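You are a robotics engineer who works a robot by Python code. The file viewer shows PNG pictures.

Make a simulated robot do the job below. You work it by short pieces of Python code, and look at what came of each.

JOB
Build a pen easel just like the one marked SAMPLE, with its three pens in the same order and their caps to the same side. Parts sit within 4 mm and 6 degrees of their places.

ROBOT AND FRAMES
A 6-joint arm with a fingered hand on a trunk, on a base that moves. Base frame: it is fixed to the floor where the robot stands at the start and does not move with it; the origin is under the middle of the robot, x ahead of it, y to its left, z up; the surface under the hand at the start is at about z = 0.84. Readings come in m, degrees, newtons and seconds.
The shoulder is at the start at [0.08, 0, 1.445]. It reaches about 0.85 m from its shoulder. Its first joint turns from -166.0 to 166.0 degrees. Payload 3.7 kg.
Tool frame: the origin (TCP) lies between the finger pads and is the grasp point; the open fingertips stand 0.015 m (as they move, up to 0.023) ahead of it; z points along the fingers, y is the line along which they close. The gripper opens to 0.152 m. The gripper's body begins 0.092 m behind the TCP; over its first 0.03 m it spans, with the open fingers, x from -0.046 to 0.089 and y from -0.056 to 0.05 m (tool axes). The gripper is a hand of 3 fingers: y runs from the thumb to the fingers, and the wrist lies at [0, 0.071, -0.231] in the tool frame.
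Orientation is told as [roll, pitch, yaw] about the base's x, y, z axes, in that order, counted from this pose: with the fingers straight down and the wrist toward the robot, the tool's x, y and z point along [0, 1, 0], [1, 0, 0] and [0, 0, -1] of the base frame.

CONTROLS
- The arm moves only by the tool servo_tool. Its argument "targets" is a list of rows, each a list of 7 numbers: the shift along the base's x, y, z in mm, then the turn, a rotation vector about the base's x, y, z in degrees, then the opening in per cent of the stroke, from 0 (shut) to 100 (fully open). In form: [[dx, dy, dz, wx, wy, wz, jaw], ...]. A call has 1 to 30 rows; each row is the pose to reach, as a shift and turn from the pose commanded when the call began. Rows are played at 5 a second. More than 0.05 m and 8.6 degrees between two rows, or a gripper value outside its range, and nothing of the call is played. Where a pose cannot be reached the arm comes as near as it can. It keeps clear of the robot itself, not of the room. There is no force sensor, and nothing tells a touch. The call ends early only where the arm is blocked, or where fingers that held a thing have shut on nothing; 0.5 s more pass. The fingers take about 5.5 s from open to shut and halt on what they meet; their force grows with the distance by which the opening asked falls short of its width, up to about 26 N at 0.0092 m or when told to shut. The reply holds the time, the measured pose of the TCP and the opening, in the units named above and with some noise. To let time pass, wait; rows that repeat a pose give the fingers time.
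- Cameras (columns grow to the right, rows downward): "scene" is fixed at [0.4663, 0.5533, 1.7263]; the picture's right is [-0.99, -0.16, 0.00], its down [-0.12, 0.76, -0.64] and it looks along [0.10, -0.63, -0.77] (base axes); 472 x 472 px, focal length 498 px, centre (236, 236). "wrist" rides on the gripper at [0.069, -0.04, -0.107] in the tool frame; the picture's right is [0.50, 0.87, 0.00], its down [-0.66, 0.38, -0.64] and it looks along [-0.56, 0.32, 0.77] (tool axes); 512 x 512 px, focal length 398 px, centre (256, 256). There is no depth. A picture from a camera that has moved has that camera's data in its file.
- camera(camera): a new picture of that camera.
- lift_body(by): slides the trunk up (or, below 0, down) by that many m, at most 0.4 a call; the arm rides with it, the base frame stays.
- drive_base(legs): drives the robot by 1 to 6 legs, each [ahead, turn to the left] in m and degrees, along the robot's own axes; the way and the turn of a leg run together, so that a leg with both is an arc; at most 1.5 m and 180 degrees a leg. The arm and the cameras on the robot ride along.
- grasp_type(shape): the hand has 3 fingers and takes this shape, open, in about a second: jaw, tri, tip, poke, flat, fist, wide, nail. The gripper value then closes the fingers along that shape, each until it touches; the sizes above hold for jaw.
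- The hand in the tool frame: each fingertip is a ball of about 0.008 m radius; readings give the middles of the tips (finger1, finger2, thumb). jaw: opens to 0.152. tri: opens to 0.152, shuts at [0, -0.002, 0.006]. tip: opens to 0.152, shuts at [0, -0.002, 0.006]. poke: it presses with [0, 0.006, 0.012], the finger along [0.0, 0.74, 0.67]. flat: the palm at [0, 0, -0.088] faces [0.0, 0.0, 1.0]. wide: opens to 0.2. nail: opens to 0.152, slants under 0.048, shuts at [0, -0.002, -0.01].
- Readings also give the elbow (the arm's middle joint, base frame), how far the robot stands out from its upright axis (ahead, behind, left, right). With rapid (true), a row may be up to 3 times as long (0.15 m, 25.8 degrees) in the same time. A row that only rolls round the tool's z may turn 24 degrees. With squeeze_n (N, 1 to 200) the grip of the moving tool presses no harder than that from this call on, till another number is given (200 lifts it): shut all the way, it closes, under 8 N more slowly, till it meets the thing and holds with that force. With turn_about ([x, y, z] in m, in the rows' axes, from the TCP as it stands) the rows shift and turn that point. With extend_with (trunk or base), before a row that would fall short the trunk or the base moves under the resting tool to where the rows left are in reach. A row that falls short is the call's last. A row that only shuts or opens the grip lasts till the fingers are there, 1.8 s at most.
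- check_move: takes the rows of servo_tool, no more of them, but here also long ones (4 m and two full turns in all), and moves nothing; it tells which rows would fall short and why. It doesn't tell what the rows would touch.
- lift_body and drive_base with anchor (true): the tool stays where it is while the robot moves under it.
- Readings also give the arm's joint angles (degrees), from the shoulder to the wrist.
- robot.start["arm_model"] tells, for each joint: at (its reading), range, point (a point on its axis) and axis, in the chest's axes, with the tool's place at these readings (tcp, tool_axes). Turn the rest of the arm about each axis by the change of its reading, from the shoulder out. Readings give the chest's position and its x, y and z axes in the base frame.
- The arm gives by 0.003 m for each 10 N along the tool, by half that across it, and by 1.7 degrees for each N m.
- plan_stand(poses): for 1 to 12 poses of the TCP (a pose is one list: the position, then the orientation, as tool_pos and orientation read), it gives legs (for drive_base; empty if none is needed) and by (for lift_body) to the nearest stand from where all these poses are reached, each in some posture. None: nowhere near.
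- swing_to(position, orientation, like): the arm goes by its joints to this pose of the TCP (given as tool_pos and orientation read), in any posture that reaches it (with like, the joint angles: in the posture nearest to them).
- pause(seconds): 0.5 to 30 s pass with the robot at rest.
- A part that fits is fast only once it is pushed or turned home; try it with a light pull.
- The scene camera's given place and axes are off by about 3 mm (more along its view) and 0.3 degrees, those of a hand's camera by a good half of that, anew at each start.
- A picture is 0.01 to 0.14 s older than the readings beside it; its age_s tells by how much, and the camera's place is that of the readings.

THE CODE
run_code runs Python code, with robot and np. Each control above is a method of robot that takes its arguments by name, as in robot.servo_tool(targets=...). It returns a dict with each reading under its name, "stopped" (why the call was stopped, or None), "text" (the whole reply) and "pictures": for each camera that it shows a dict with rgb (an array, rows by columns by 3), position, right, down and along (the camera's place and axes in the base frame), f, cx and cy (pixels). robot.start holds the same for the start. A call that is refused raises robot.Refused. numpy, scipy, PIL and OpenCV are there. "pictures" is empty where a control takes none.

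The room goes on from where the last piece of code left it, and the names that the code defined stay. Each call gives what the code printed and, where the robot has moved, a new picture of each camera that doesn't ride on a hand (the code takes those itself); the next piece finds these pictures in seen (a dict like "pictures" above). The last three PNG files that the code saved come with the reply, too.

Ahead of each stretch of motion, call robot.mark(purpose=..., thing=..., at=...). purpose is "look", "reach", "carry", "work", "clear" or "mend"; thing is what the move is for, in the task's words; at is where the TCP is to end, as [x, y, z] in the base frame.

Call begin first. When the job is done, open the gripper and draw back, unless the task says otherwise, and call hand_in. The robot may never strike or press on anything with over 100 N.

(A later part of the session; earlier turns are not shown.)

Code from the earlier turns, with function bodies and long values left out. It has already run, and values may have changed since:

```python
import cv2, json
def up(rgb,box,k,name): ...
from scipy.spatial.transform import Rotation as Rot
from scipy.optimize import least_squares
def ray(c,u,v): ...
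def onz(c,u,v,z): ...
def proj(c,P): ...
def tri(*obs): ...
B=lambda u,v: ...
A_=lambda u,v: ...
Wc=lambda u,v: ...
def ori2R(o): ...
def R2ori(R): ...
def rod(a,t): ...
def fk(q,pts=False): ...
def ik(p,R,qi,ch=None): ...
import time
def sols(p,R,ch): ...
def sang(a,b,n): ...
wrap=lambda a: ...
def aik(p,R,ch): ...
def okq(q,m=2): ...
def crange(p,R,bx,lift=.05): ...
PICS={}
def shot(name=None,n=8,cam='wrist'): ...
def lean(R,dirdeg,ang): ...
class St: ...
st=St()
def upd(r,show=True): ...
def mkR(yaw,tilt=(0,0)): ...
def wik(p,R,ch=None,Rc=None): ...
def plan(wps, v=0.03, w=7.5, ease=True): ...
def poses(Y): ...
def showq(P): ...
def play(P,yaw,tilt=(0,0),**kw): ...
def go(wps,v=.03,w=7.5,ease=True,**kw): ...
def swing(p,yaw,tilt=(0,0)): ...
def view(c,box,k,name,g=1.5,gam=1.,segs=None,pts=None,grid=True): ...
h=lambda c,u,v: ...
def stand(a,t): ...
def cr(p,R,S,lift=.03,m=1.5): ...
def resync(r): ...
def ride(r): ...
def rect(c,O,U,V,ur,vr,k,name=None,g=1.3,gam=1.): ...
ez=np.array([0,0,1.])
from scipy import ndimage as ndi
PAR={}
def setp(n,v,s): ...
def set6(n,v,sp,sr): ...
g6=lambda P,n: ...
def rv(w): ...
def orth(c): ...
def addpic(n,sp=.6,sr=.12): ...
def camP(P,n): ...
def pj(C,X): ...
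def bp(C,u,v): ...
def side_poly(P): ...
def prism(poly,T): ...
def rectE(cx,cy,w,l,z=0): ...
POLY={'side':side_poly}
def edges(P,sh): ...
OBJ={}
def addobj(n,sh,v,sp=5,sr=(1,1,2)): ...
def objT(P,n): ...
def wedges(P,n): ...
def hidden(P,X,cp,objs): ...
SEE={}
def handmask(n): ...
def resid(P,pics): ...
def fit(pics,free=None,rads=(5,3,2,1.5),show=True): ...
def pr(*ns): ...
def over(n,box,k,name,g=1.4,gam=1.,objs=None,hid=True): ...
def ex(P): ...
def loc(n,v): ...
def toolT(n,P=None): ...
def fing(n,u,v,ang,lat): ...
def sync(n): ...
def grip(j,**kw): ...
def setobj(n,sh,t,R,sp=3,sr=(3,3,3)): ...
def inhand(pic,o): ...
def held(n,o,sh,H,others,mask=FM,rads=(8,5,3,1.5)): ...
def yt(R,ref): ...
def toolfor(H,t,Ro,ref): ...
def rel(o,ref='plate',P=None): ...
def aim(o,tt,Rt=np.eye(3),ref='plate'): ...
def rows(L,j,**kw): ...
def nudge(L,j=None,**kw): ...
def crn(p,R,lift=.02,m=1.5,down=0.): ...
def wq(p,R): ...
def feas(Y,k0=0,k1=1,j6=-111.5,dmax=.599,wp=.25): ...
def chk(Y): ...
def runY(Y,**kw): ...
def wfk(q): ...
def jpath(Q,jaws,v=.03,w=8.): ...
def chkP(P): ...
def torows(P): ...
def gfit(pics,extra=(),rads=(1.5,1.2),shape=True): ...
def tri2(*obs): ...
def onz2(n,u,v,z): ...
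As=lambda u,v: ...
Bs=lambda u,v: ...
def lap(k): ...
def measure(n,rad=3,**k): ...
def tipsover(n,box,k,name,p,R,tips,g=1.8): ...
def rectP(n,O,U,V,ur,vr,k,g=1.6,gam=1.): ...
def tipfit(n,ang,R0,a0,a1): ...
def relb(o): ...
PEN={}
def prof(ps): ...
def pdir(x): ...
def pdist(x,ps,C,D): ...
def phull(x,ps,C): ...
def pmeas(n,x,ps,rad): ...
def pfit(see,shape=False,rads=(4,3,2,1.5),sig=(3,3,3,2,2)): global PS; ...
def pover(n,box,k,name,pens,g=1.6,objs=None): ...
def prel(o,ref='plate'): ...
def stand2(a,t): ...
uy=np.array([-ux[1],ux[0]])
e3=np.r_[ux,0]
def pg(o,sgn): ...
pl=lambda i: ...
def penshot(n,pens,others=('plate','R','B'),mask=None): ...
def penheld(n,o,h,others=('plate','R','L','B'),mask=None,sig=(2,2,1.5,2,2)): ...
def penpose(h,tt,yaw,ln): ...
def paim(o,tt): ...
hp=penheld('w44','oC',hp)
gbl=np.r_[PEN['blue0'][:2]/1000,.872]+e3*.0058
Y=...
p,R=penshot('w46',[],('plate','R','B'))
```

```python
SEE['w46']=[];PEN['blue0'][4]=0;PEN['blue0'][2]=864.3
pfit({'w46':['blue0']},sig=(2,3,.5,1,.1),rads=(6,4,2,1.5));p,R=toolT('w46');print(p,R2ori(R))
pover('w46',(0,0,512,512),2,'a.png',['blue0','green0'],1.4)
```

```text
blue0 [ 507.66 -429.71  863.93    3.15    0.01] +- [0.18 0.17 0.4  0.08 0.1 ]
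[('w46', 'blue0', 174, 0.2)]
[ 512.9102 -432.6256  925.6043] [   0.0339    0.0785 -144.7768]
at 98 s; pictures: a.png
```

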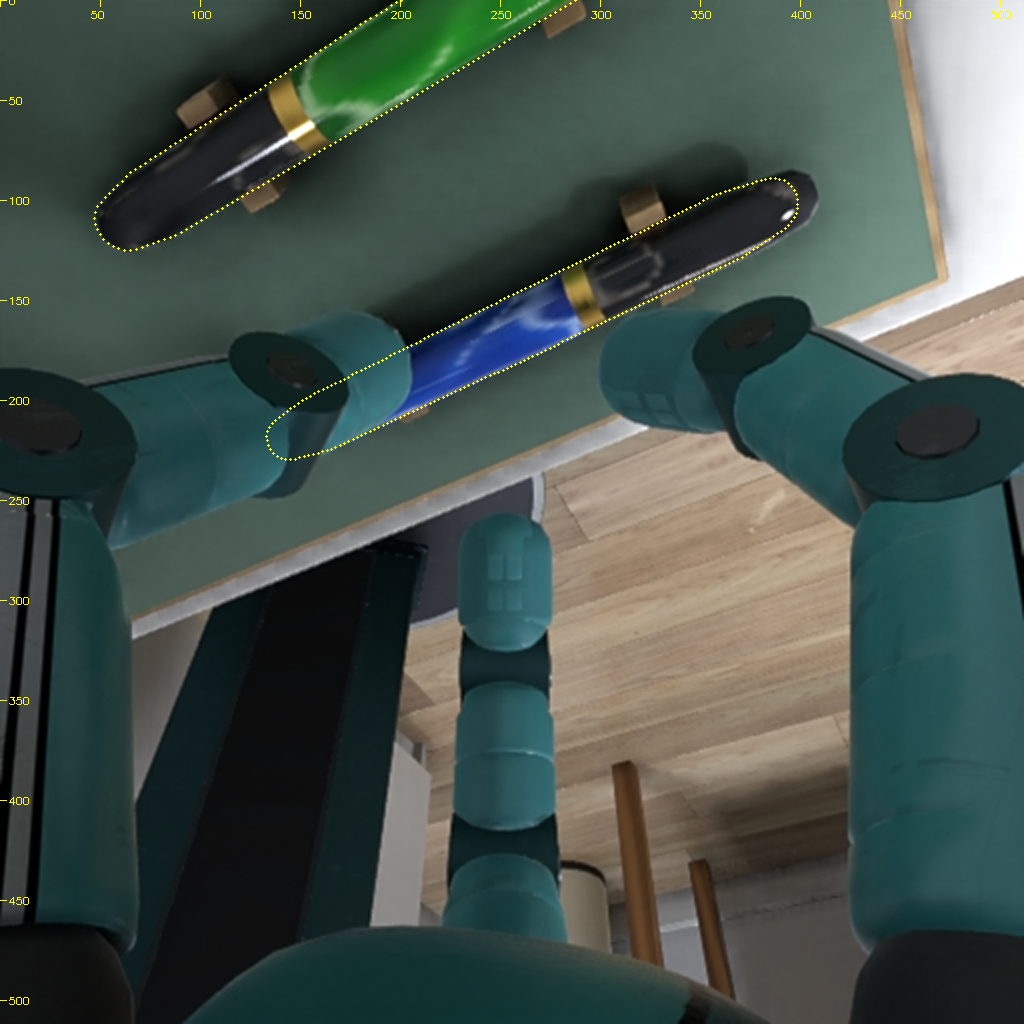

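```python
# profile from the body end (-) to the cap end (+): length, radii at fixed distances from each end, ring edge
DK=np.array([0,2.5,7,15,26.]);PS=np.array([136.,3.5,5.2,6.3,6.9,7.1,7.15,7.0,6.5,5.5,4.3,3.,21.]);PSG=np.r_[3,np.full(11,.7),3]
def prof(ps): return np.r_[-ps[0]/2+DK,0,ps[0]/2-DK[::-1]],ps[1:12]
TH=np.linspace(0,2*np.pi,40,endpoint=False)
def hullv(x,ps,C):
    s_,r_=prof(ps);d=pdir(x);a=np.cross(d,[0,0,1.]);a/=np.linalg.norm(a);b=np.cross(d,a)
    X=x[:3]+s_[:,None,None]*d+r_[:,None,None]*(np.cos(TH)[:,None]*a+np.sin(TH)[:,None]*b);u=pj(C,X.reshape(-1,3))
    return u[cv2.convexHull(u.astype(np.float32),returnPoints=False)[:,0]]
def pdist(x,ps,C,U):
    h=hullv(x,ps,C);e=np.roll(h,-1,0)-h;n=e[:,::-1]*[1,-1];n/=np.maximum(np.linalg.norm(n,axis=1,keepdims=True),1e-9);n*=np.sign(((h-h.mean(0))*n).sum(1))[:,None]
    return (U@n.T-(h*n).sum(1)).max(1)
def phull(x,ps,C):
    h=hullv(x,ps,C);h=np.r_[h,h[:1]];l=np.r_[0,np.cumsum(np.linalg.norm(np.diff(h,axis=0),axis=1))]
    t=np.linspace(0,l[-1],int(min(300,l[-1]/1.2)),endpoint=False);u=np.c_[np.interp(t,l,h[:,0]),np.interp(t,l,h[:,1])]
    tg=np.roll(u,-1,0)-np.roll(u,1,0);tg/=np.linalg.norm(tg,axis=1,keepdims=True);return u,tg
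_pm=pmeas
def pmeas2(n,x,ps,rad):
    C=camP(PAR,n);D=_pm(n,x,ps,rad);return pj(C,C[0]+D*100) if len(D) else np.zeros((0,2))
def ringpt(x,s_,C,ang):
    d=pdir(x);X=x[:3]+np.asarray(s_)[...,None]*d;v=C[0]-x[:3];v-=d*(v@d);v/=np.linalg.norm(v);return pj(C,X+7.1*(np.cos(ang)*v+np.sin(ang)*np.cross(d,v)))
def ringmeas(n,x,ps,w):
    c=PICS[n];C=camP(PAR,n);hm=handmask(n);out=[]
    for ang in np.radians([-50,-35,-20,-7,7,20,35,50]):
        s_=ps[12]+np.arange(-w-2,w+2,.1);u=ringpt(x,s_,C,ang)
        if (u<2).any() or (u>len(hm)-2).any() or hm[int(u[len(u)//2,1]),int(u[len(u)//2,0])]: continue
        v=ndi.map_coordinates(np.minimum(c['sm'][...,0],1.4*c['sm'][...,1])-c['sm'][...,2],[u[:,1]-.5,u[:,0]-.5],order=1);g=v[:-20]-v[20:];j=g.argmax()
        if g[j]>18: k=np.where(g>.7*g[j])[0];k=k[abs(k-j)<25];out.append((ang,ringpt(x,np.average(s_[k+10],weights=g[k]),C,ang)))
    return out
def pfit(see,shape=False,rads=(4,3,2,1.5),sig=(3,3,3,2,2),quiet=False):
    global PS
    m=len(PS);names=sorted({o for v in see.values() for o in v});x0=np.concatenate([PEN[o] for o in names]+([PS] if shape else []));sg=np.r_[np.tile(sig,len(names)),PSG if shape else []];x=x0.copy()
    gs=lambda z:z[-m:] if shape else PS
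    for rad in rads:
        ob=[(n,names.index(o),camP(PAR,n),pmeas2(n,x[5*names.index(o):][:5],gs(x),rad),ringmeas(n,x[5*names.index(o):][:5],gs(x),6)) for n in see for o in see[n]];ob=[o for o in ob if len(o[3])];cs=max(.4,.2*rad)
        def f(y,raw=False):
            z=x0+y*sg;r=[];rr=[]
            for n,i,C,U,RM in ob:
                xx=z[5*i:5*i+5];r.append(pdist(xx,gs(z),C,U));q=[]
                for ang,u in RM:
                    a,b=ringpt(xx,np.array([0,1.])+gs(z)[12],C,ang);q.append((u-a)@(b-a)/np.linalg.norm(b-a))
                rr.append(np.array(q))
            if raw: return r,rr
            r=np.concatenate(r);rr=np.concatenate(rr);c2=cs*3
            return np.r_[np.sign(r)*cs*np.sqrt(np.log1p((r/cs)**2))/.6,np.sign(rr)*c2*np.sqrt(np.log1p((rr/c2)**2))/.6,y]
        res=least_squares(f,(x-x0)/sg,max_nfev=12,diff_step=None);x=x0+res.x*sg
    sd=np.sqrt(np.diag(np.linalg.inv(res.jac.T@res.jac)))*sg
    for i,o in enumerate(names):
        PEN[o]=x[5*i:5*i+5]
        if not quiet: print(o,PEN[o].round(2),'+-',sd[5*i:5*i+5].round(2))
    if shape: PS=x[-m:];print('shape',PS.round(2))
    print([(o[0],names[o[1]],len(r),round(float(np.median(abs(r))),2),len(q),round(float(np.median(q)),2) if len(q) else None) for o,r,q in zip(ob,*f(res.x,True))])
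t=time.time()
PEN['o40']=np.array([626.2,-428,864.4,2.5,0]);PEN['o41']=np.array([627.1,-429.5,864.4,2.7,0]);PEN['orange0']=np.array([626.5,-426.5,864.3,2.6,0])
PEN['blue0']=np.array([507.55,-433,864.2,182.6,0]);PEN['b46']=PEN['blue0'].copy()
pfit({'w40':['o40'],'w41':['o41'],'w46':['b46'],'w0':['blue0','green0'],'w38':['blue0','green0']},shape=True,sig=(2,3,.4,1,.05),rads=(5,3,1.5));print(time.time()-t)
pfit({'sc0':['sO','sB','sG'],'w3':['sO'],'w13':['sO'],'w45':['O']},sig=(2,3,.3,1,.1),quiet=True)
for o in ('sO','sB','sG'): print(o,prel(o,'smpP'))
print('O',prel('O'))
pover('w46',(0,0,512,300),2,'a.png',['b46','green0'],1.4);pover('w41',(100,0,420,350),3,'b.png',['o41'],1.4)
```

```text
b46 [ 507.93 -433.52  864.07  182.89   -0.01] +- [0.14 0.11 0.31 0.06 0.05]
blue0 [ 507.63 -433.3   864.11  183.     -0.02] +- [0.05 0.15 0.14 0.06 0.05]
green0 [ 567.11 -430.2   863.38    2.7     0.02] +- [0.04 0.14 0.15 0.07 0.05]
o40 [ 625.99 -428.03  863.7     2.52    0.01] +- [0.06 0.13 0.22 0.03 0.05]
o41 [ 627.   -429.73  864.3     2.74    0.02] +- [0.06 0.12 0.2  0.03 0.05]
shape [134.73   3.01   5.37   6.25   7.1    7.1    7.12   7.12   6.47   5.95   4.92   2.63  19.03]
[('w40', 'o40', 272, 0.04, 8, -0.15), ('w41', 'o41', 288, 0.07, 8, -0.02), ('w46', 'b46', 212, 0.23, 8, 0.08), ('w0', 'blue0', 209, 0.39, 7, -1.0), ('w0', 'green0', 195, 0.29, 8, 1.08), ('w38', 'blue0', 240, 0.43, 8, 0.42), ('w38', 'green0', 173, 0.36, 8, -0.37)]
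5.477456331253052
[('sc0', 'sO', 142, 0.25, 6, -0.27), ('sc0', 'sB', 144, 0.25, 6, -0.05), ('sc0', 'sG', 142, 0.24, 5, 0.2), ('w3', 'sO', 148, 0.26, 4, -0.91), ('w13', 'sO', 147, 0.25, 0, None), ('w45', 'O', 268, 0.24, 8, 0.1)]
sO (array([-30.09,  -0.01,  33.98]), np.float64(-0.19), np.float64(-0.24))
sB (array([-4.09,  0.71, 50.03]), np.float64(-0.05), np.float64(-0.04))
sG (array([22.22,  0.06, 65.74]), np.float64(-0.22), np.float64(0.0))
O (array([-28.55,   0.63,  34.41]), np.float64(0.31), np.float64(-0.82))
at 98 s; pictures: a.png, b.png
```

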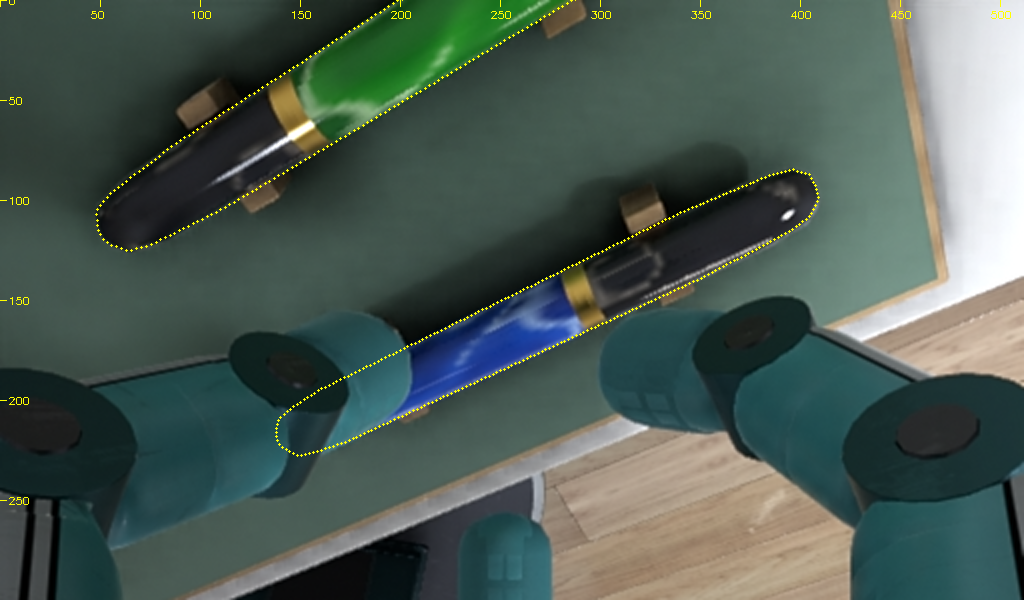

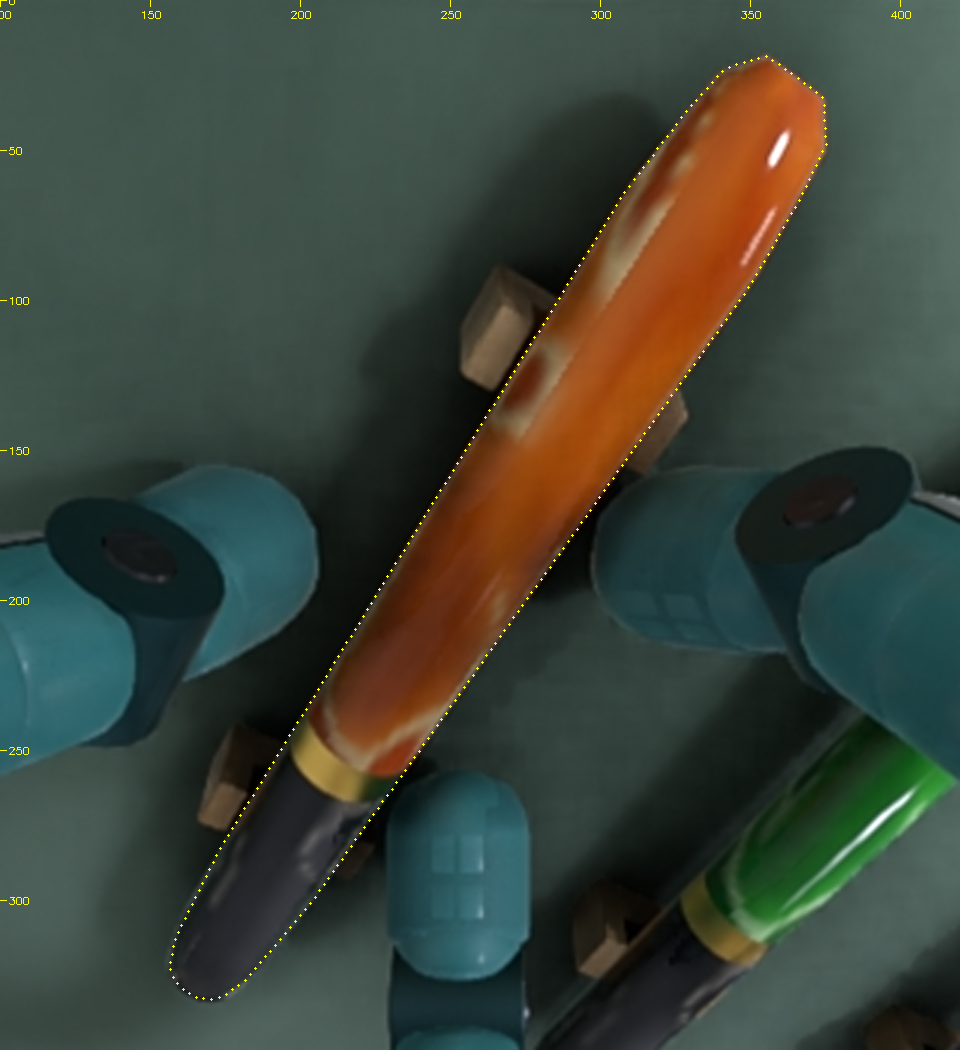

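```python
sync('w46')
gbl=np.r_[PEN['b46'][:2]/1000,.872]+e3*.006
Y=plan([(gbl+[0,0,.022],-117.3,(0,0),25)]);assert chk(Y)
r=runY(Y)
PEN['b47']=PEN['b46'].copy();p,R=penshot('w47',['b47'],());print('pen from tool',PEN['b47'][:3]-p)
pover('w47',(0,0,512,340),2,'a.png',['b47','green0'],1.4)
```

```text
rows 6 max step 0.008 6.5
every row is in reach
fingertips at the last pose, as now bent (base frame): [[0.529, -0.457, 0.888], [0.487, -0.436, 0.888], [0.527, -0.41, 0.888]]
stopped None t 99.7 pos [0.515, -0.434, 0.893] cmd [ 0.5139 -0.4332  0.894 ] ori [0.4, 0.1, -117.3] gap 0.037 
 tips [[0.0246, 0.0141, 0.0058], [-0.0229, 0.0139, 0.0062], [0.0001, -0.0265, 0.006]] q [  17.6   51.8   41.    37.4 -109.2   70.1] chest [0.097  0.0036 1.329 ]
tool [ 515.3549 -433.506   893.2468] [   0.246     0.0813 -117.2495]
b47 [ 507.06 -434.19  863.13  183.14   -0.02] +- [0.29 0.13 0.44 0.17 0.2 ]
[('w47', 'b47', 111, 0.23, 5, -0.11)]
pen from tool [ -8.2978  -0.6797 -30.1153]
at 100 s; pictures: scene, a.png
```

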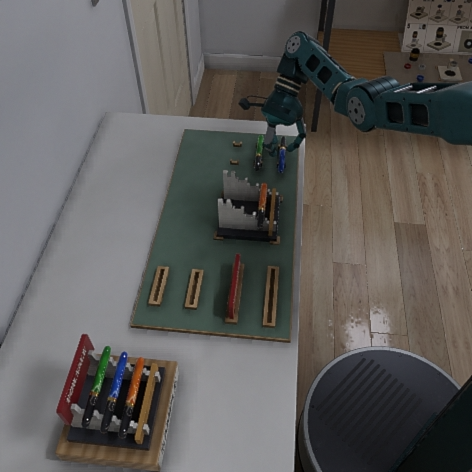

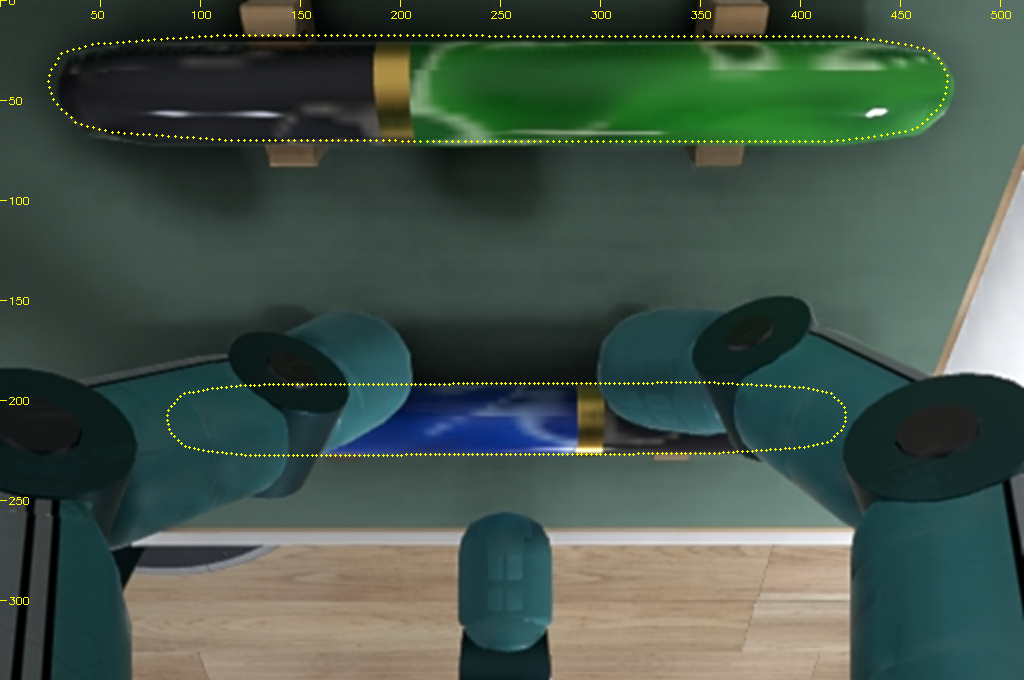

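```python
PEN['g47']=PEN['green0'].copy();pfit({'w47':['g47']},sig=(2,2,1.5,1,.1));dz=PEN['g47'][2]-p[2];print(dz)
r=go([(st.p+[-.0024,-.0004,(dz+8.0)/1000],-117.3,(0,0),25)],v=.012)
PEN['b48']=PEN['b46'].copy();p,R=penshot('w48',['b48'],());PEN['g48']=PEN['green0'].copy();pfit({'w48':['g48']},sig=(2,2,1.5,1,.1),rads=(6,4,2,1.5))
d=PEN['g48'][:3]-p+[-59.5,-2.9,0];print('pen from tool',PEN['b48'][:3]-p,d)
assert abs(d[0]+5.6)<1.8 and abs(d[2]+8)<1.6
r=grip(12.6,squeeze_n=8)
robot.mark(purpose='carry',thing='blue pen',at=pl(1).tolist())
r=go([(st.p+[0,0,.014],st.yaw,st.tilt,st.jaw)],v=.009)
def penheld(n,o,h,others=('plate','R','L','B'),mask=None,sig=(2,2,1.,2,1)):
    p,R=penshot(n,[],others,mask);d=R@h[1]
    PEN[o]=np.r_[p+R@h[0],np.degrees(np.arctan2(-d[0],d[1])),np.degrees(np.arcsin(d[2]))];pfit({n:[o]},sig=sig,rads=(6,4,2,1.5))
    h=(R.T@(PEN[o][:3]-p),R.T@pdir(PEN[o]));print('in hand',h,'rel',prel(o));return h
h0=(np.array([-.866*5.8,.5*5.8,7.3]),R.T@pdir(PEN['b46']))
hp=penheld('w49','bA',h0,())
pover('w49',(0,0,512,340),2,'a.png',['bA'],1.4)
```

```text
g47 [ 566.41 -431.26  863.17    2.81    0.17] +- [0.03 0.05 0.11 0.03 0.08]
[('w47', 'g47', 273, 0.23, 7, -0.16)]
-30.07721869489535
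stopped None t 101.0 pos [0.5117, -0.4339, 0.8717] cmd [ 0.5115 -0.4336  0.8719] ori [0.3, 0.1, -117.4] gap 0.037 
 tips [[0.0246, 0.0141, 0.0058], [-0.0229, 0.0139, 0.0062], [0.0001, -0.0265, 0.006]] q [  17.9   52.5   34.9   36.4 -105.    66.6] chest [0.097  0.0037 1.329 ]
tool [ 511.8543 -434.7698  871.9165] [   0.225     0.0174 -117.4113]
b48 [ 506.79 -434.81  863.28  183.13   -0.01] +- [0.3  0.12 0.39 0.19 0.2 ]
[('w48', 'b48', 102, 0.26, 6, 0.13)]
g48 [ 566.22 -431.95  862.95    2.76   -0.02] +- [0.03 0.06 0.15 0.03 0.09]
[('w48', 'g48', 251, 0.27, 7, 0.15)]
pen from tool [-5.0606 -0.0383 -8.6329] [-5.1374 -0.0782 -8.9689]
stopped None t 102.5 pos [0.5118, -0.4339, 0.8718] cmd [ 0.5115 -0.4336  0.8719] ori [0.3, 0.1, -117.4] gap 0.023 
 tips [[0.0145, 0.0081, 0.0049], [-0.0158, 0.0086, 0.0062], [0.0001, -0.0169, 0.0046]] q [  17.9   52.5   34.9   36.4 -105.    66.6] chest [0.097  0.0037 1.329 ]
stopped None t 103.7 pos [0.5122, -0.4332, 0.8866] cmd [ 0.5115 -0.4336  0.8859] ori [0.3, 0.1, -117.4] gap 0.0234 
 tips [[0.0132, 0.0085, 0.0041], [-0.0158, 0.0086, 0.0062], [-0.0005, -0.0157, 0.004]] q [  17.9   51.8   39.3   37.  -108.    68.9] chest [0.097  0.0037 1.329 ]
tool [ 512.1381 -435.1206  886.0942] [   0.1503    0.0348 -117.5235]
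bA [ 506.31 -434.88  876.72 -177.33   -0.01] +- [0.57 0.19 0.7  0.76 0.9 ]
[('w49', 'bA', 59, 0.17, 4, -0.0)]
in hand (array([-5.3047,  2.4849,  9.3582]), array([0.503 , 0.8643, 0.0009])) rel (array([ -66.44, -216.21,   14.28]), np.float64(-180.09), np.float64(-0.01))
at 104 s; pictures: scene, a.png
```

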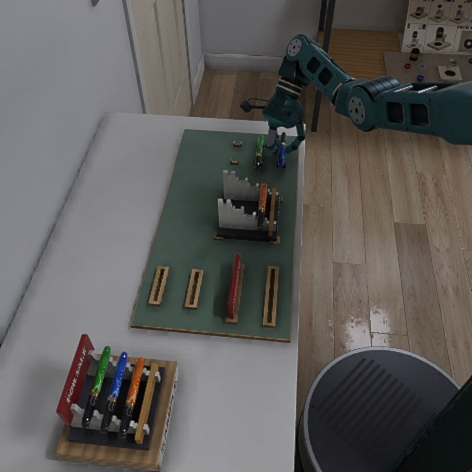

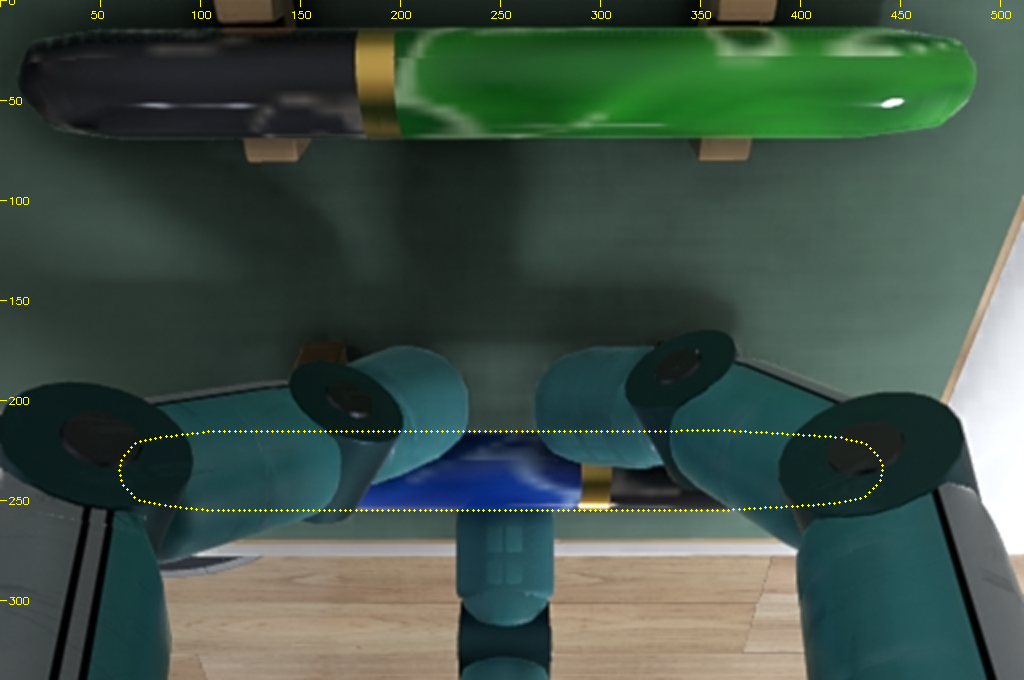

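```python
p,y,tl=penpose(hp,[-3.7,0,50+17],62.7,6);print(p,y,tl)
print(crn(p-[0,0,.017],mkR(y,tl),.05,1.5,.003))
r=robot.lift_body(by=.13);ride(r)
q0_=wq(st.p,st.R)[0];qe=wik(p,mkR(y,tl));qd=wik(p+[-.002,-.012,.045],mkR(y-6,tl));print(q0_,qd,qe)
Qv=[np.array([10,56,36,14,-111,22.]),np.array([-2,55,36,-12,-110,-25.]),qd,qe]
P=jpath(Qv,[st.jaw]*4,v=.025,w=8);showq(P);ok=chkP(P)
```

```text
[ 0.5537 -0.2156  0.9394] 62.561184170341576 [-0.235   5.9956]
1.450-1.485(-81.6)
stopped None t 105.9 pos [0.5114, -0.4337, 1.0151] cmd [ 0.5116 -0.4342  1.0164] ori [0.3, 0.1, -117.4] gap 0.0234 
 tips [[0.0131, 0.0065, 0.0033], [-0.0158, 0.0086, 0.0062], [-0.0005, -0.0157, 0.004]] q [  17.9   51.8   39.5   37.1 -108.1   69. ] chest [0.0971 0.0031 1.4595]
[  17.9001   52.0221   39.0457   36.8448 -108.1614   68.8701] [ -21.8157   31.2418   71.4803  -44.5355 -115.3649  -88.8181] [ -23.5607   29.432    65.0461  -42.316  -106.6982  -86.0648]
[ 0.5143 -0.4376  1.0173] [   1.1   -1.1 -114.5] 12.6 [  17.5   52.4   38.8   35.5 -108.4   66. ] 
[ 0.5205 -0.4435  1.0198] [   3.    -3.5 -109. ] 12.6 [  16.7   53.1   38.2   32.8 -109.    60.2] 
[ 0.529  -0.449   1.0231] [   4.8   -6.3 -101.9] 12.6 [  15.6   54.    37.6   29.4 -109.6   53. ] 
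[ 0.5381 -0.4526  1.0263] [  6.   -9.2 -94.7] 12.6 [  14.4   54.7   37.    25.9 -110.1   45.8] 
[ 0.5478 -0.454   1.029 ] [  6.7 -11.8 -87.4] 12.6 [  13.2   55.3   36.5   22.4 -110.5   38.7] 
[ 0.5576 -0.4534  1.031 ] [  6.9 -14.3 -79.9] 12.6 [  11.9   55.8   36.2   18.9 -110.8   31.6] 
[ 0.5674 -0.4509  1.0319] [  6.6 -16.5 -72.1] 12.6 [  10.5   56.    36.    15.3 -111.    24.6] 
[ 0.5769 -0.4465  1.0317] [  5.9 -18.4 -64.2] 12.6 [   9.1   56.    36.    11.7 -111.    17.6] 
[ 0.5862 -0.4403  1.031 ] [  4.7 -19.9 -56.1] 12.6 [   7.5   55.9   36.     8.  -110.8   10.8] 
[ 0.595  -0.4325  1.0299] [  3.1 -20.9 -47.7] 12.6 [   5.9   55.8   36.     4.3 -110.7    4.1] 
[ 0.6031 -0.4231  1.0284] [  1.4 -21.3 -39.3] 12.6 [   4.2   55.7   36.     0.5 -110.5   -2.5] 
[ 0.6103 -0.4123  1.0266] [ -0.3 -21.  -30.9] 12.6 [   2.4   55.5   36.    -3.2 -110.3   -9. ] 
[ 0.6162 -0.4002  1.0245] [ -1.8 -20.1 -22.6] 12.6 [   0.7   55.3   36.    -6.8 -110.1  -15.4] 
[ 0.6207 -0.387   1.0223] [ -2.9 -18.7 -14.4] 12.6 [  -1.1   55.1   36.   -10.3 -110.   -21.9] 
[ 0.6235 -0.3731  1.0199] [ -3.6 -16.9  -6.5] 12.6 [  -2.9   54.7   36.3  -13.8 -110.   -28.4] 
[ 0.625  -0.359   1.0172] [ -4.  -15.1   1.4] 12.6 [  -4.7   53.6   38.   -17.3 -110.3  -35.1] 
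[ 0.6247 -0.3448  1.0143] [ -4.3 -13.1   9.2] 12.6 [  -6.5   52.    40.7  -20.8 -110.7  -41.9] 
[ 0.6222 -0.3302  1.0113] [ -4.3 -11.   16.8] 12.6 [  -8.4   49.9   44.3  -24.4 -111.2  -49. ] 
[ 0.6174 -0.3151  1.0084] [-3.9 -8.7 24.4] 12.6 [ -10.4   47.5   48.4  -28.1 -111.9  -56.2] 
[ 0.6096 -0.2994  1.0056] [-3.1 -6.1 31.8] 12.6 [ -12.4   44.7   53.1  -31.9 -112.6  -63.7] 
[ 0.5986 -0.2828  1.0028] [-1.8 -3.3 39.1] 12.6 [ -14.6   41.5   58.3  -35.7 -113.4  -71.3] 
[ 0.5839 -0.265   0.9996] [ 0.1 -0.5 46.2] 12.6 [ -17.    37.9   63.8  -39.6 -114.2  -78.9] 
[ 0.5674 -0.247   0.995 ] [ 2.4  1.9 52.3] 12.6 [ -19.4   34.4   68.7  -42.8 -114.9  -85.4] !!
[ 0.5528 -0.2292  0.9857] [ 4.7  3.4 56.5] 12.6 [ -21.6   31.4   71.4  -44.5 -115.4  -88.8] !!
[ 0.5509 -0.2205  0.9636] [ 5.4  3.6 59.8] 12.6 [ -22.9   30.1   68.9  -43.7 -111.7  -87.9] 
[ 0.5529 -0.2175  0.9474] [ 5.3  3.2 61.9] 12.6 [ -23.4   29.6   66.3  -42.8 -108.3  -86.8] 
[ 0.5537 -0.2156  0.9393] [ 5.2  3.  62.7] 12.6 [ -23.6   29.4   65.   -42.3 -106.7  -86.1] 
rows 27 max step 0.025 8.0
every row is in reach
fingertips at the last pose, as now bent (base frame): [[0.545, -0.203, 0.936], [0.572, -0.215, 0.931], [0.546, -0.23, 0.935]]
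at 106 s; pictures: scene
```

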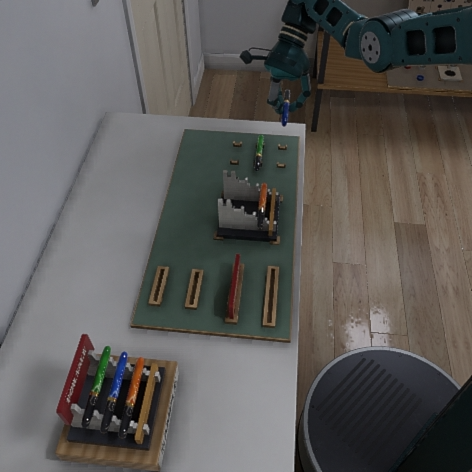

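```python
hp=penheld('w50','bB',hp,())
pover('w50',(140,150,370,320),4,'a.png',['bB'],1.6);pover('w49',(140,150,370,320),4,'b.png',['bA'],1.6)
from scipy.spatial import cKDTree
def cloud(objs,pens):
    X=[]
    for o in objs:
        poly,T=POLY[OBJ[o]](PAR);t,R=objT(PAR,o);m=np.zeros((140,160),np.uint8);cv2.fillPoly(m,[np.round(poly+[80,30]).astype(np.int32)],1);v,u=np.nonzero(m)
        for w in (-4,0,4): X.append(np.c_[u-80,np.full(len(u),w),v-30]@R.T+t)
    for o in pens:
        for a in TH[::3]: X.append(PEN[o][:3]+np.arange(-67,68,1.5)[:,None]*pdir(PEN[o])+7.1*(np.cos(a)*e3+np.sin(a)*ez))
    return cKDTree(np.concatenate(X))
def handpts(jaw):
    R_=8+.76*jaw;ch=np.array([(R_+1,9.7),(R_*.85+17,-10),(R_*.5+43,-42),(35,-92)]);q=np.concatenate([np.linspace(a,b,10) for a,b in zip(ch,ch[1:])])
    return np.concatenate([np.c_[q[:,0]*np.cos(a),q[:,0]*np.sin(a),q[:,1]] for a in np.radians([-90,30,150])])
def clear(P,tree,h=None):
    out=[]
    for p,R,j in P:
        a=tree.query(handpts(j)@R.T+p*1000)[0].min()-9.7
        b=tree.query((h[0]+np.arange(-62,63,2)[:,None]*h[1])@R.T+p*1000)[0].min()-7.1 if h is not None else 99
        out.append((int(a),int(b)))
    print('clearance (hand, held)',out)
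p,y,tl=penpose(hp,[-3.7,0,50+17],62.7,6);qe=wik(p,mkR(y,tl));qd=wik(p+[.002,-.018,.042],mkR(y-3,tl*.7))
P=jpath(Qv[:2]+[qd,qe],[st.jaw]*4,v=.025,w=8);print(min(wik(a,b)[4] for a,b,c in P));ok=chkP(P)
TR=cloud(['R','L','B'],['O']);clear(P+[(p-[0,0,.017],mkR(y,tl),12.6),(p-[0,0,.017],mkR(y,tl),22)],TR,hp)
```

```text
tool [ 512.9603 -434.3251 1014.607 ] [   0.213     0.0518 -117.4669]
bB [ 506.39 -434.22 1004.08 -177.83    0.21] +- [0.71 0.21 0.86 0.76 0.91]
[('w50', 'bB', 60, 0.24, 4, 0.04)]
in hand (array([-5.9136,  2.9479, 10.5011]), array([ 0.4945,  0.8692, -0.0027])) rel (array([ -66.32, -215.55,  141.64]), np.float64(-180.59), np.float64(0.21))
-112.12499481870587
rows 27 max step 0.025 8.0
every row is in reach
fingertips at the last pose, as now bent (base frame): [[0.545, -0.204, 0.937], [0.571, -0.215, 0.932], [0.546, -0.23, 0.937]]
clearance (hand, held) [(162, 133), (167, 138), (172, 144), (174, 149), (173, 154), (172, 158), (170, 161), (167, 162), (163, 163), (158, 163), (151, 162), (144, 160), (135, 153), (122, 139), (107, 122), (92, 105), (77, 87), (63, 69), (50, 52), (38, 38), (30, 32), (29, 28), (25, 34), (31, 36), (30, 18), (24, 7), (19, 5), (3, 0), (2, 0)]
at 106 s; pictures: scene, a.png, b.png
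```

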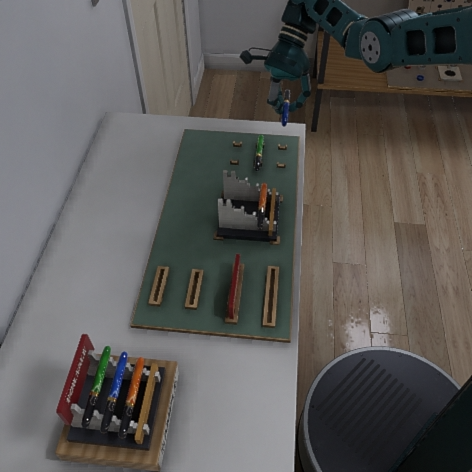

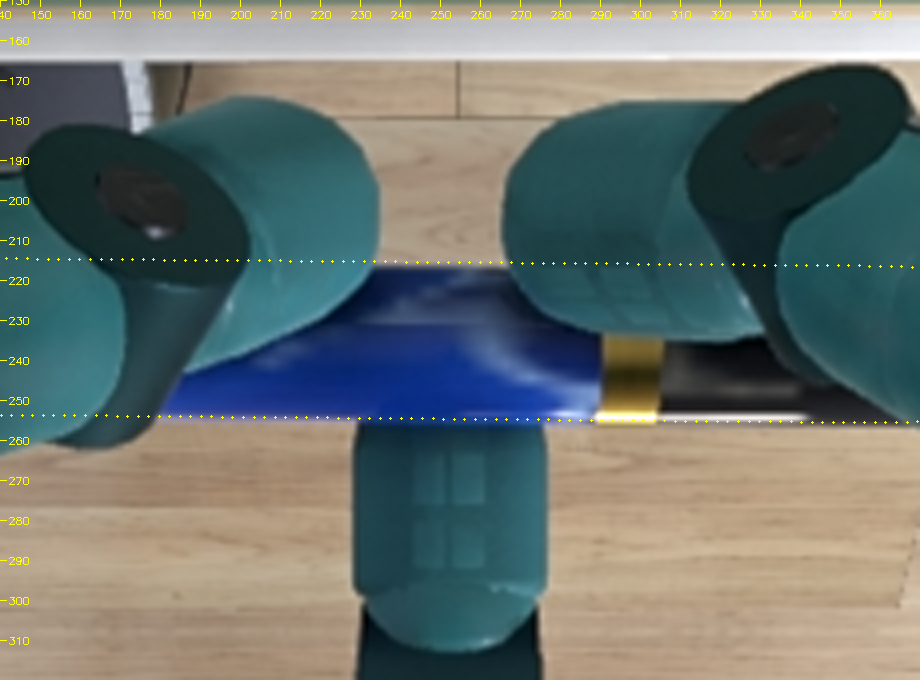

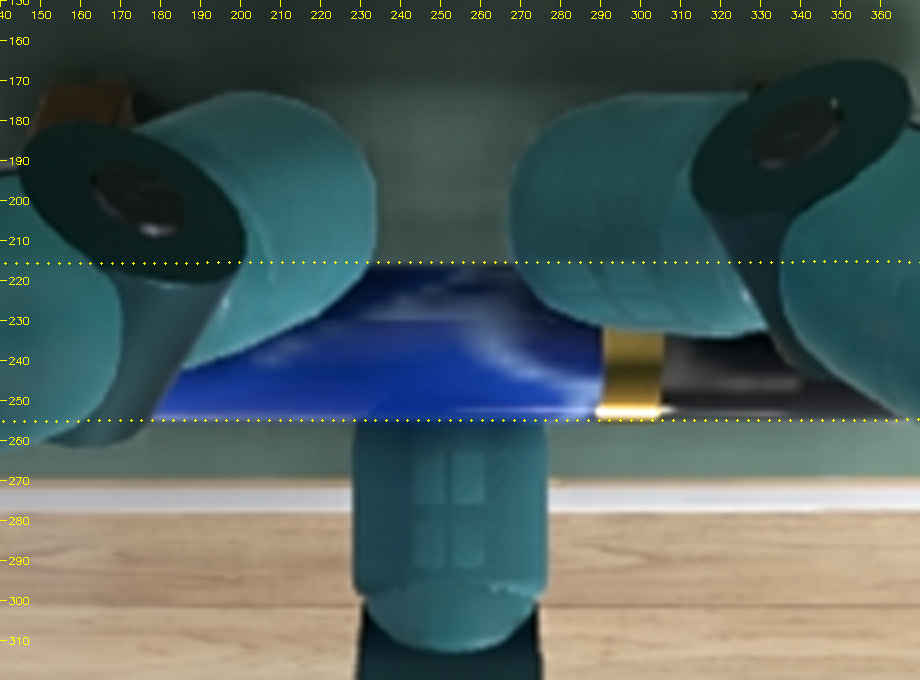

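```python
hp=(np.array([-.866*5.3-.5*.4,.5*5.3-.866*.4,8.5]),np.array([.5,.866,0]))
p,y,tl=penpose(hp,[-3.9,0,50+17],62.7,6);qe=wik(p,mkR(y,tl));qd=wik(p+[.002,-.018,.042],mkR(y-3,tl*.7))
P=jpath(Qv[:2]+[qd,qe],[st.jaw]*4,v=.025,w=8);assert chkP(P)
r=play(P,y,tl)
h2=penheld('w51','bC',hp)
pover('w51',(0,0,512,420),2,'a.png',['bC','O'],1.5,True)
c=shot('sc51',cam='scene',n=16);addpic('sc51');SEE['sc51']=['L','B'];pover('sc51',(205,160,295,245),11,'b.png',['bC','O'],1.8,True)
```

```text
rows 27 max step 0.025 8.0
every row is in reach
fingertips at the last pose, as now bent (base frame): [[0.546, -0.204, 0.935], [0.572, -0.215, 0.93], [0.547, -0.23, 0.935]]
stopped None t 111.9 pos [0.5546, -0.2155, 0.9371] cmd [ 0.554  -0.2157  0.9384] ori [5.3, 3.0, 62.6] gap 0.0234 
 tips [[0.0131, 0.0065, 0.0033], [-0.0158, 0.0086, 0.0062], [-0.0005, -0.0157, 0.004]] q [ -23.6   29.5   64.7  -42.2 -106.5  -85.8] chest [0.0972 0.0035 1.4595]
tool [ 555.4461 -215.1869  937.39  ] [ 5.1428  2.9524 62.5763]
bC [ 560.14 -215.6   927.97    2.55    0.15] +- [0.43 0.17 0.66 0.64 0.93]
[('w51', 'bC', 53, 0.29, 4, 0.0)]
in hand (array([-5.1779,  2.2773,  8.8863]), array([ 0.5018,  0.865 , -0.0022])) rel (array([-2.1 ,  0.22, 65.52]), np.float64(-0.21), np.float64(0.15))
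at 112 s; pictures: scene, a.png, b.png
```

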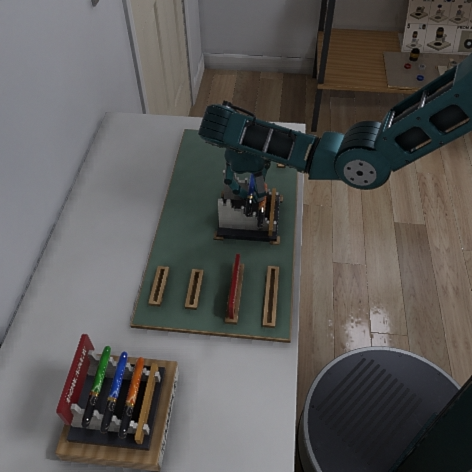

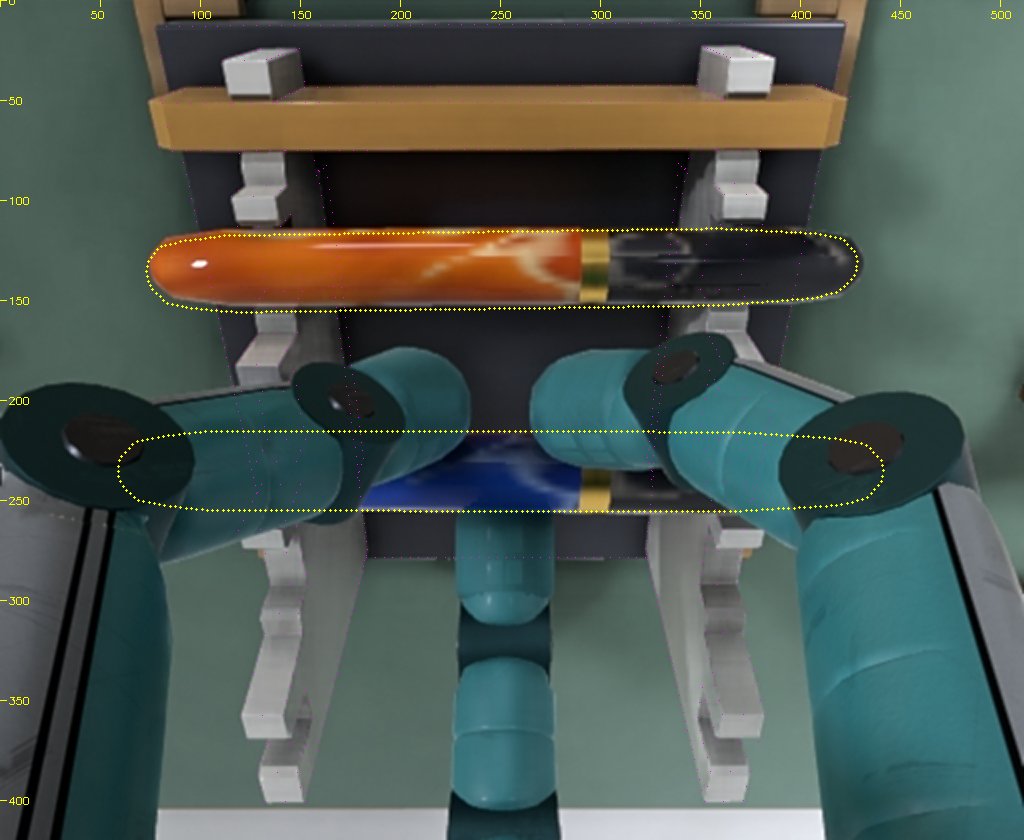

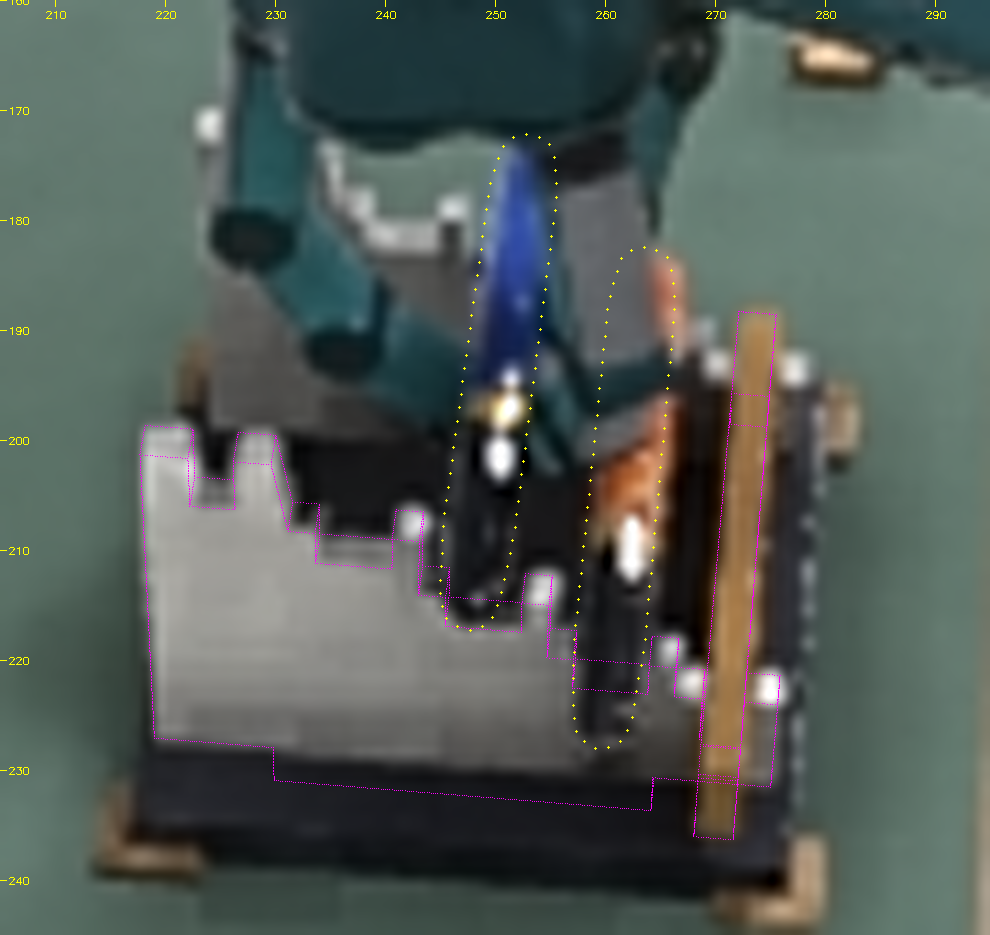

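```python
pfit({'w51':['O']},sig=(2,2,1,1,1));print('O',prel('O'))
r=go([(*paim('bC',[-3.9,0,59]),st.jaw),(*paim('bC',[-3.9,0,49.8]),st.jaw)],v=.007)
h2=penheld('w52','bD',hp)
pover('w52',(0,0,512,420),2,'a.png',['bD','O'],1.5,True)
```

```text
O [ 532.92 -215.91  897.15    2.8    -0.07] +- [0.04 0.07 0.12 0.06 0.18]
[('w51', 'O', 273, 0.24, 8, 0.01)]
O (array([-29.31,   1.22,  34.7 ]), np.float64(0.04), np.float64(-0.07))
stopped None t 113.2 pos [0.5533, -0.2162, 0.9223] cmd [ 0.5522 -0.216   0.9227] ori [5.2, 3.0, 62.6] gap 0.0234 
 tips [[0.0131, 0.0065, 0.0033], [-0.0158, 0.0086, 0.0062], [-0.0005, -0.0157, 0.004]] q [ -23.5   29.6   61.2  -41.6 -103.9  -83.5] chest [0.097  0.0033 1.4595]
tool [ 554.448  -215.8295  922.1897] [ 5.2035  2.9089 62.6171]
bD [ 559.32 -216.24  912.91    1.8     0.27] +- [0.61 0.21 0.9  0.65 0.94]
[('w52', 'bD', 44, 0.21, 3, 0.13)]
in hand (array([-5.3309,  2.3409,  8.7266]), array([ 0.49  ,  0.8717, -0.0046])) rel (array([-2.95, -0.38, 50.46]), np.float64(-0.96), np.float64(0.27))
at 113 s; pictures: scene, a.png
```

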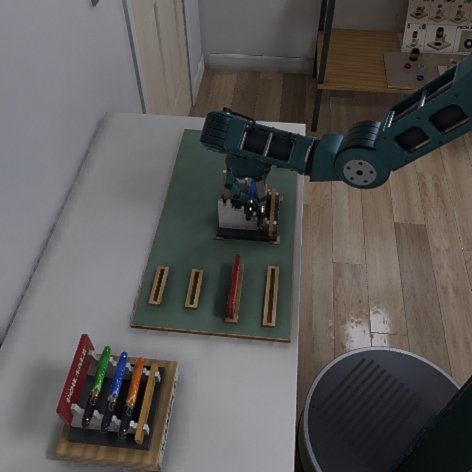

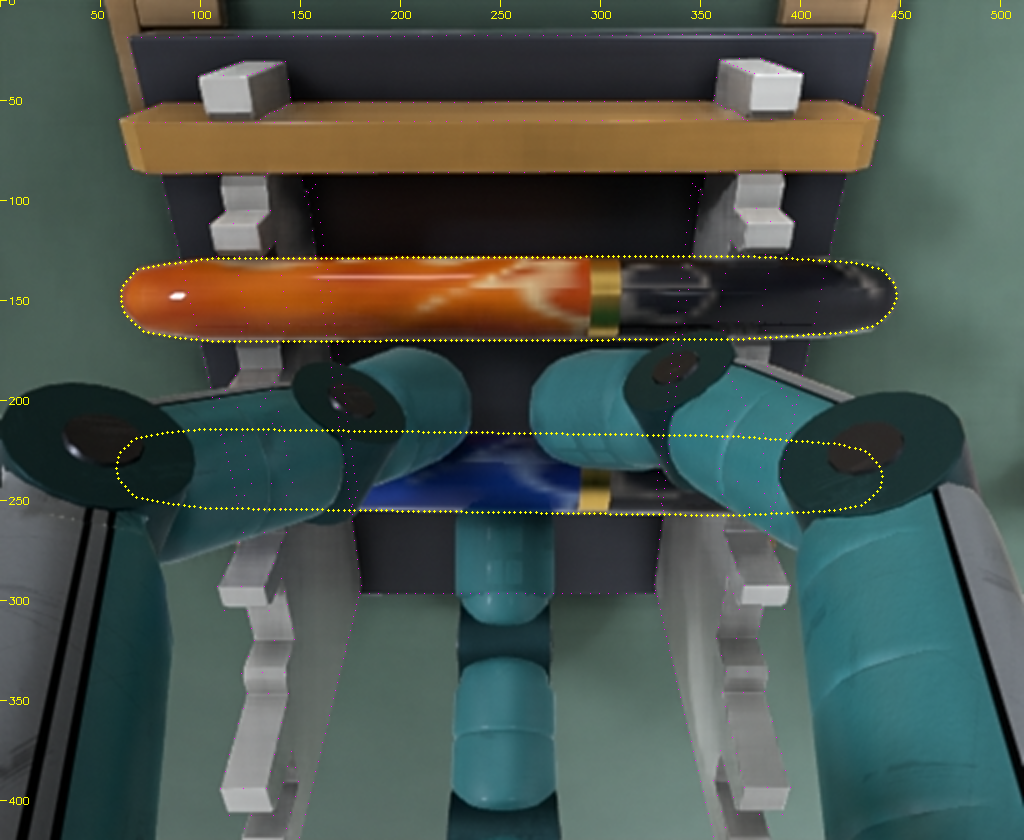

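```python
robot.mark(purpose='clear',thing='blue pen',at=(st.p-st.R[:,2]*.03).tolist())
r=grip(22)
r=go([(st.p-st.R[:,2]*.028,st.yaw,st.tilt,24)],v=.014)
p,R=penshot('w53',[],('plate','R','L','B'));PEN['Bl']=np.r_[loc('plate',[-3.7,0,50.2])*1000,2.76,0];pfit({'w53':['O','Bl']},sig=(2,2,.5,1,.3));print(prel('O'),prel('Bl'))
pover('w53',(0,0,512,400),2,'a.png',['O','Bl'],1.4,True)
TR=cloud(['R','L','B'],['O','Bl'])
for yw,sg in ((62.7,-1),(122.7,1)):
    g=np.r_[PEN['green0'][:2]/1000,.872]+e3*.0056*sg;h=(mkR(yw).T@(-e3*5.6*sg+[0,0,-8]),mkR(yw).T@np.r_[uy,0])
    for ln in (0,4,8):
        p,y,tl=penpose(h,[22.3,0,66],yw,ln);print(yw,ln,crn(g,mkR(yw)),crn(p,mkR(y,tl),.04),end=' ');clear([(p,mkR(y,tl),12.6),(p,mkR(y,tl),21)],TR)
print(crn(loc('sign0',[0,-4,55]),mkR(122.7),.04),crn(loc('plate',[54,0,113]),mkR(122.7),.04))
```

```text
stopped None t 114.0 pos [0.5534, -0.2162, 0.9223] cmd [ 0.5522 -0.216   0.9227] ori [5.2, 3.0, 62.6] gap 0.0331 
 tips [[0.0223, 0.0125, 0.0061], [-0.0215, 0.0134, 0.0057], [0.0009, -0.0248, 0.0062]] q [ -23.5   29.6   61.2  -41.6 -103.9  -83.5] chest [0.0971 0.0033 1.4595]
stopped None t 115.2 pos [0.5555, -0.2158, 0.9494] cmd [ 0.5551 -0.2158  0.9505] ori [5.2, 3.0, 62.6] gap 0.0338 
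 tips [[0.023, 0.0132, 0.0066], [-0.0215, 0.0134, 0.0057], [-0.0002, -0.0256, 0.0064]] q [ -23.6   29.7   67.   -42.8 -108.3  -87.6] chest [0.0971 0.0033 1.4595]
tool [ 557.235  -215.8515  949.812 ] [ 5.1089  2.9427 62.5681]
Bl [ 558.   -215.92  912.48    2.61    0.  ] +- [0.21 2.   0.39 0.23 0.3 ]
O [ 532.9  -215.97  897.31    2.78    0.04] +- [0.04 0.07 0.13 0.05 0.16]
[('w53', 'O', 297, 0.24, 8, 0.05), ('w53', 'Bl', 74, 0.01, 0, None)]
(array([-29.33,   1.17,  34.86]), np.float64(0.02), np.float64(0.04)) (array([-4.26,  0.01, 50.03]), np.float64(-0.16), np.float64(0.0))
62.7 0 1.150-1.370(-107.9) 1.430-1.485(-82.2) clearance (hand, held) [(1, 99), (0, 99)]
62.7 4 1.150-1.370(-107.9) 1.435-1.485(-82.1) clearance (hand, held) [(2, 99), (0, 99)]
62.7 8 1.150-1.370(-107.9) 1.440-1.485(-80.3) clearance (hand, held) [(3, 99), (2, 99)]
122.7 0 1.150-1.445(-163.7) 1.250-1.485(-144.8) clearance (hand, held) [(0, 99), (-2, 99)]
122.7 4 1.150-1.445(-163.7) 1.260-1.485(-145.4) clearance (hand, held) [(0, 99), (-2, 99)]
122.7 8 1.150-1.445(-163.7) 1.265-1.485(-146.2) clearance (hand, held) [(0, 99), (-4, 99)]
1.320-1.485(-114.7) 1.265-1.485(-145.5)
at 115 s; pictures: scene, a.png
```

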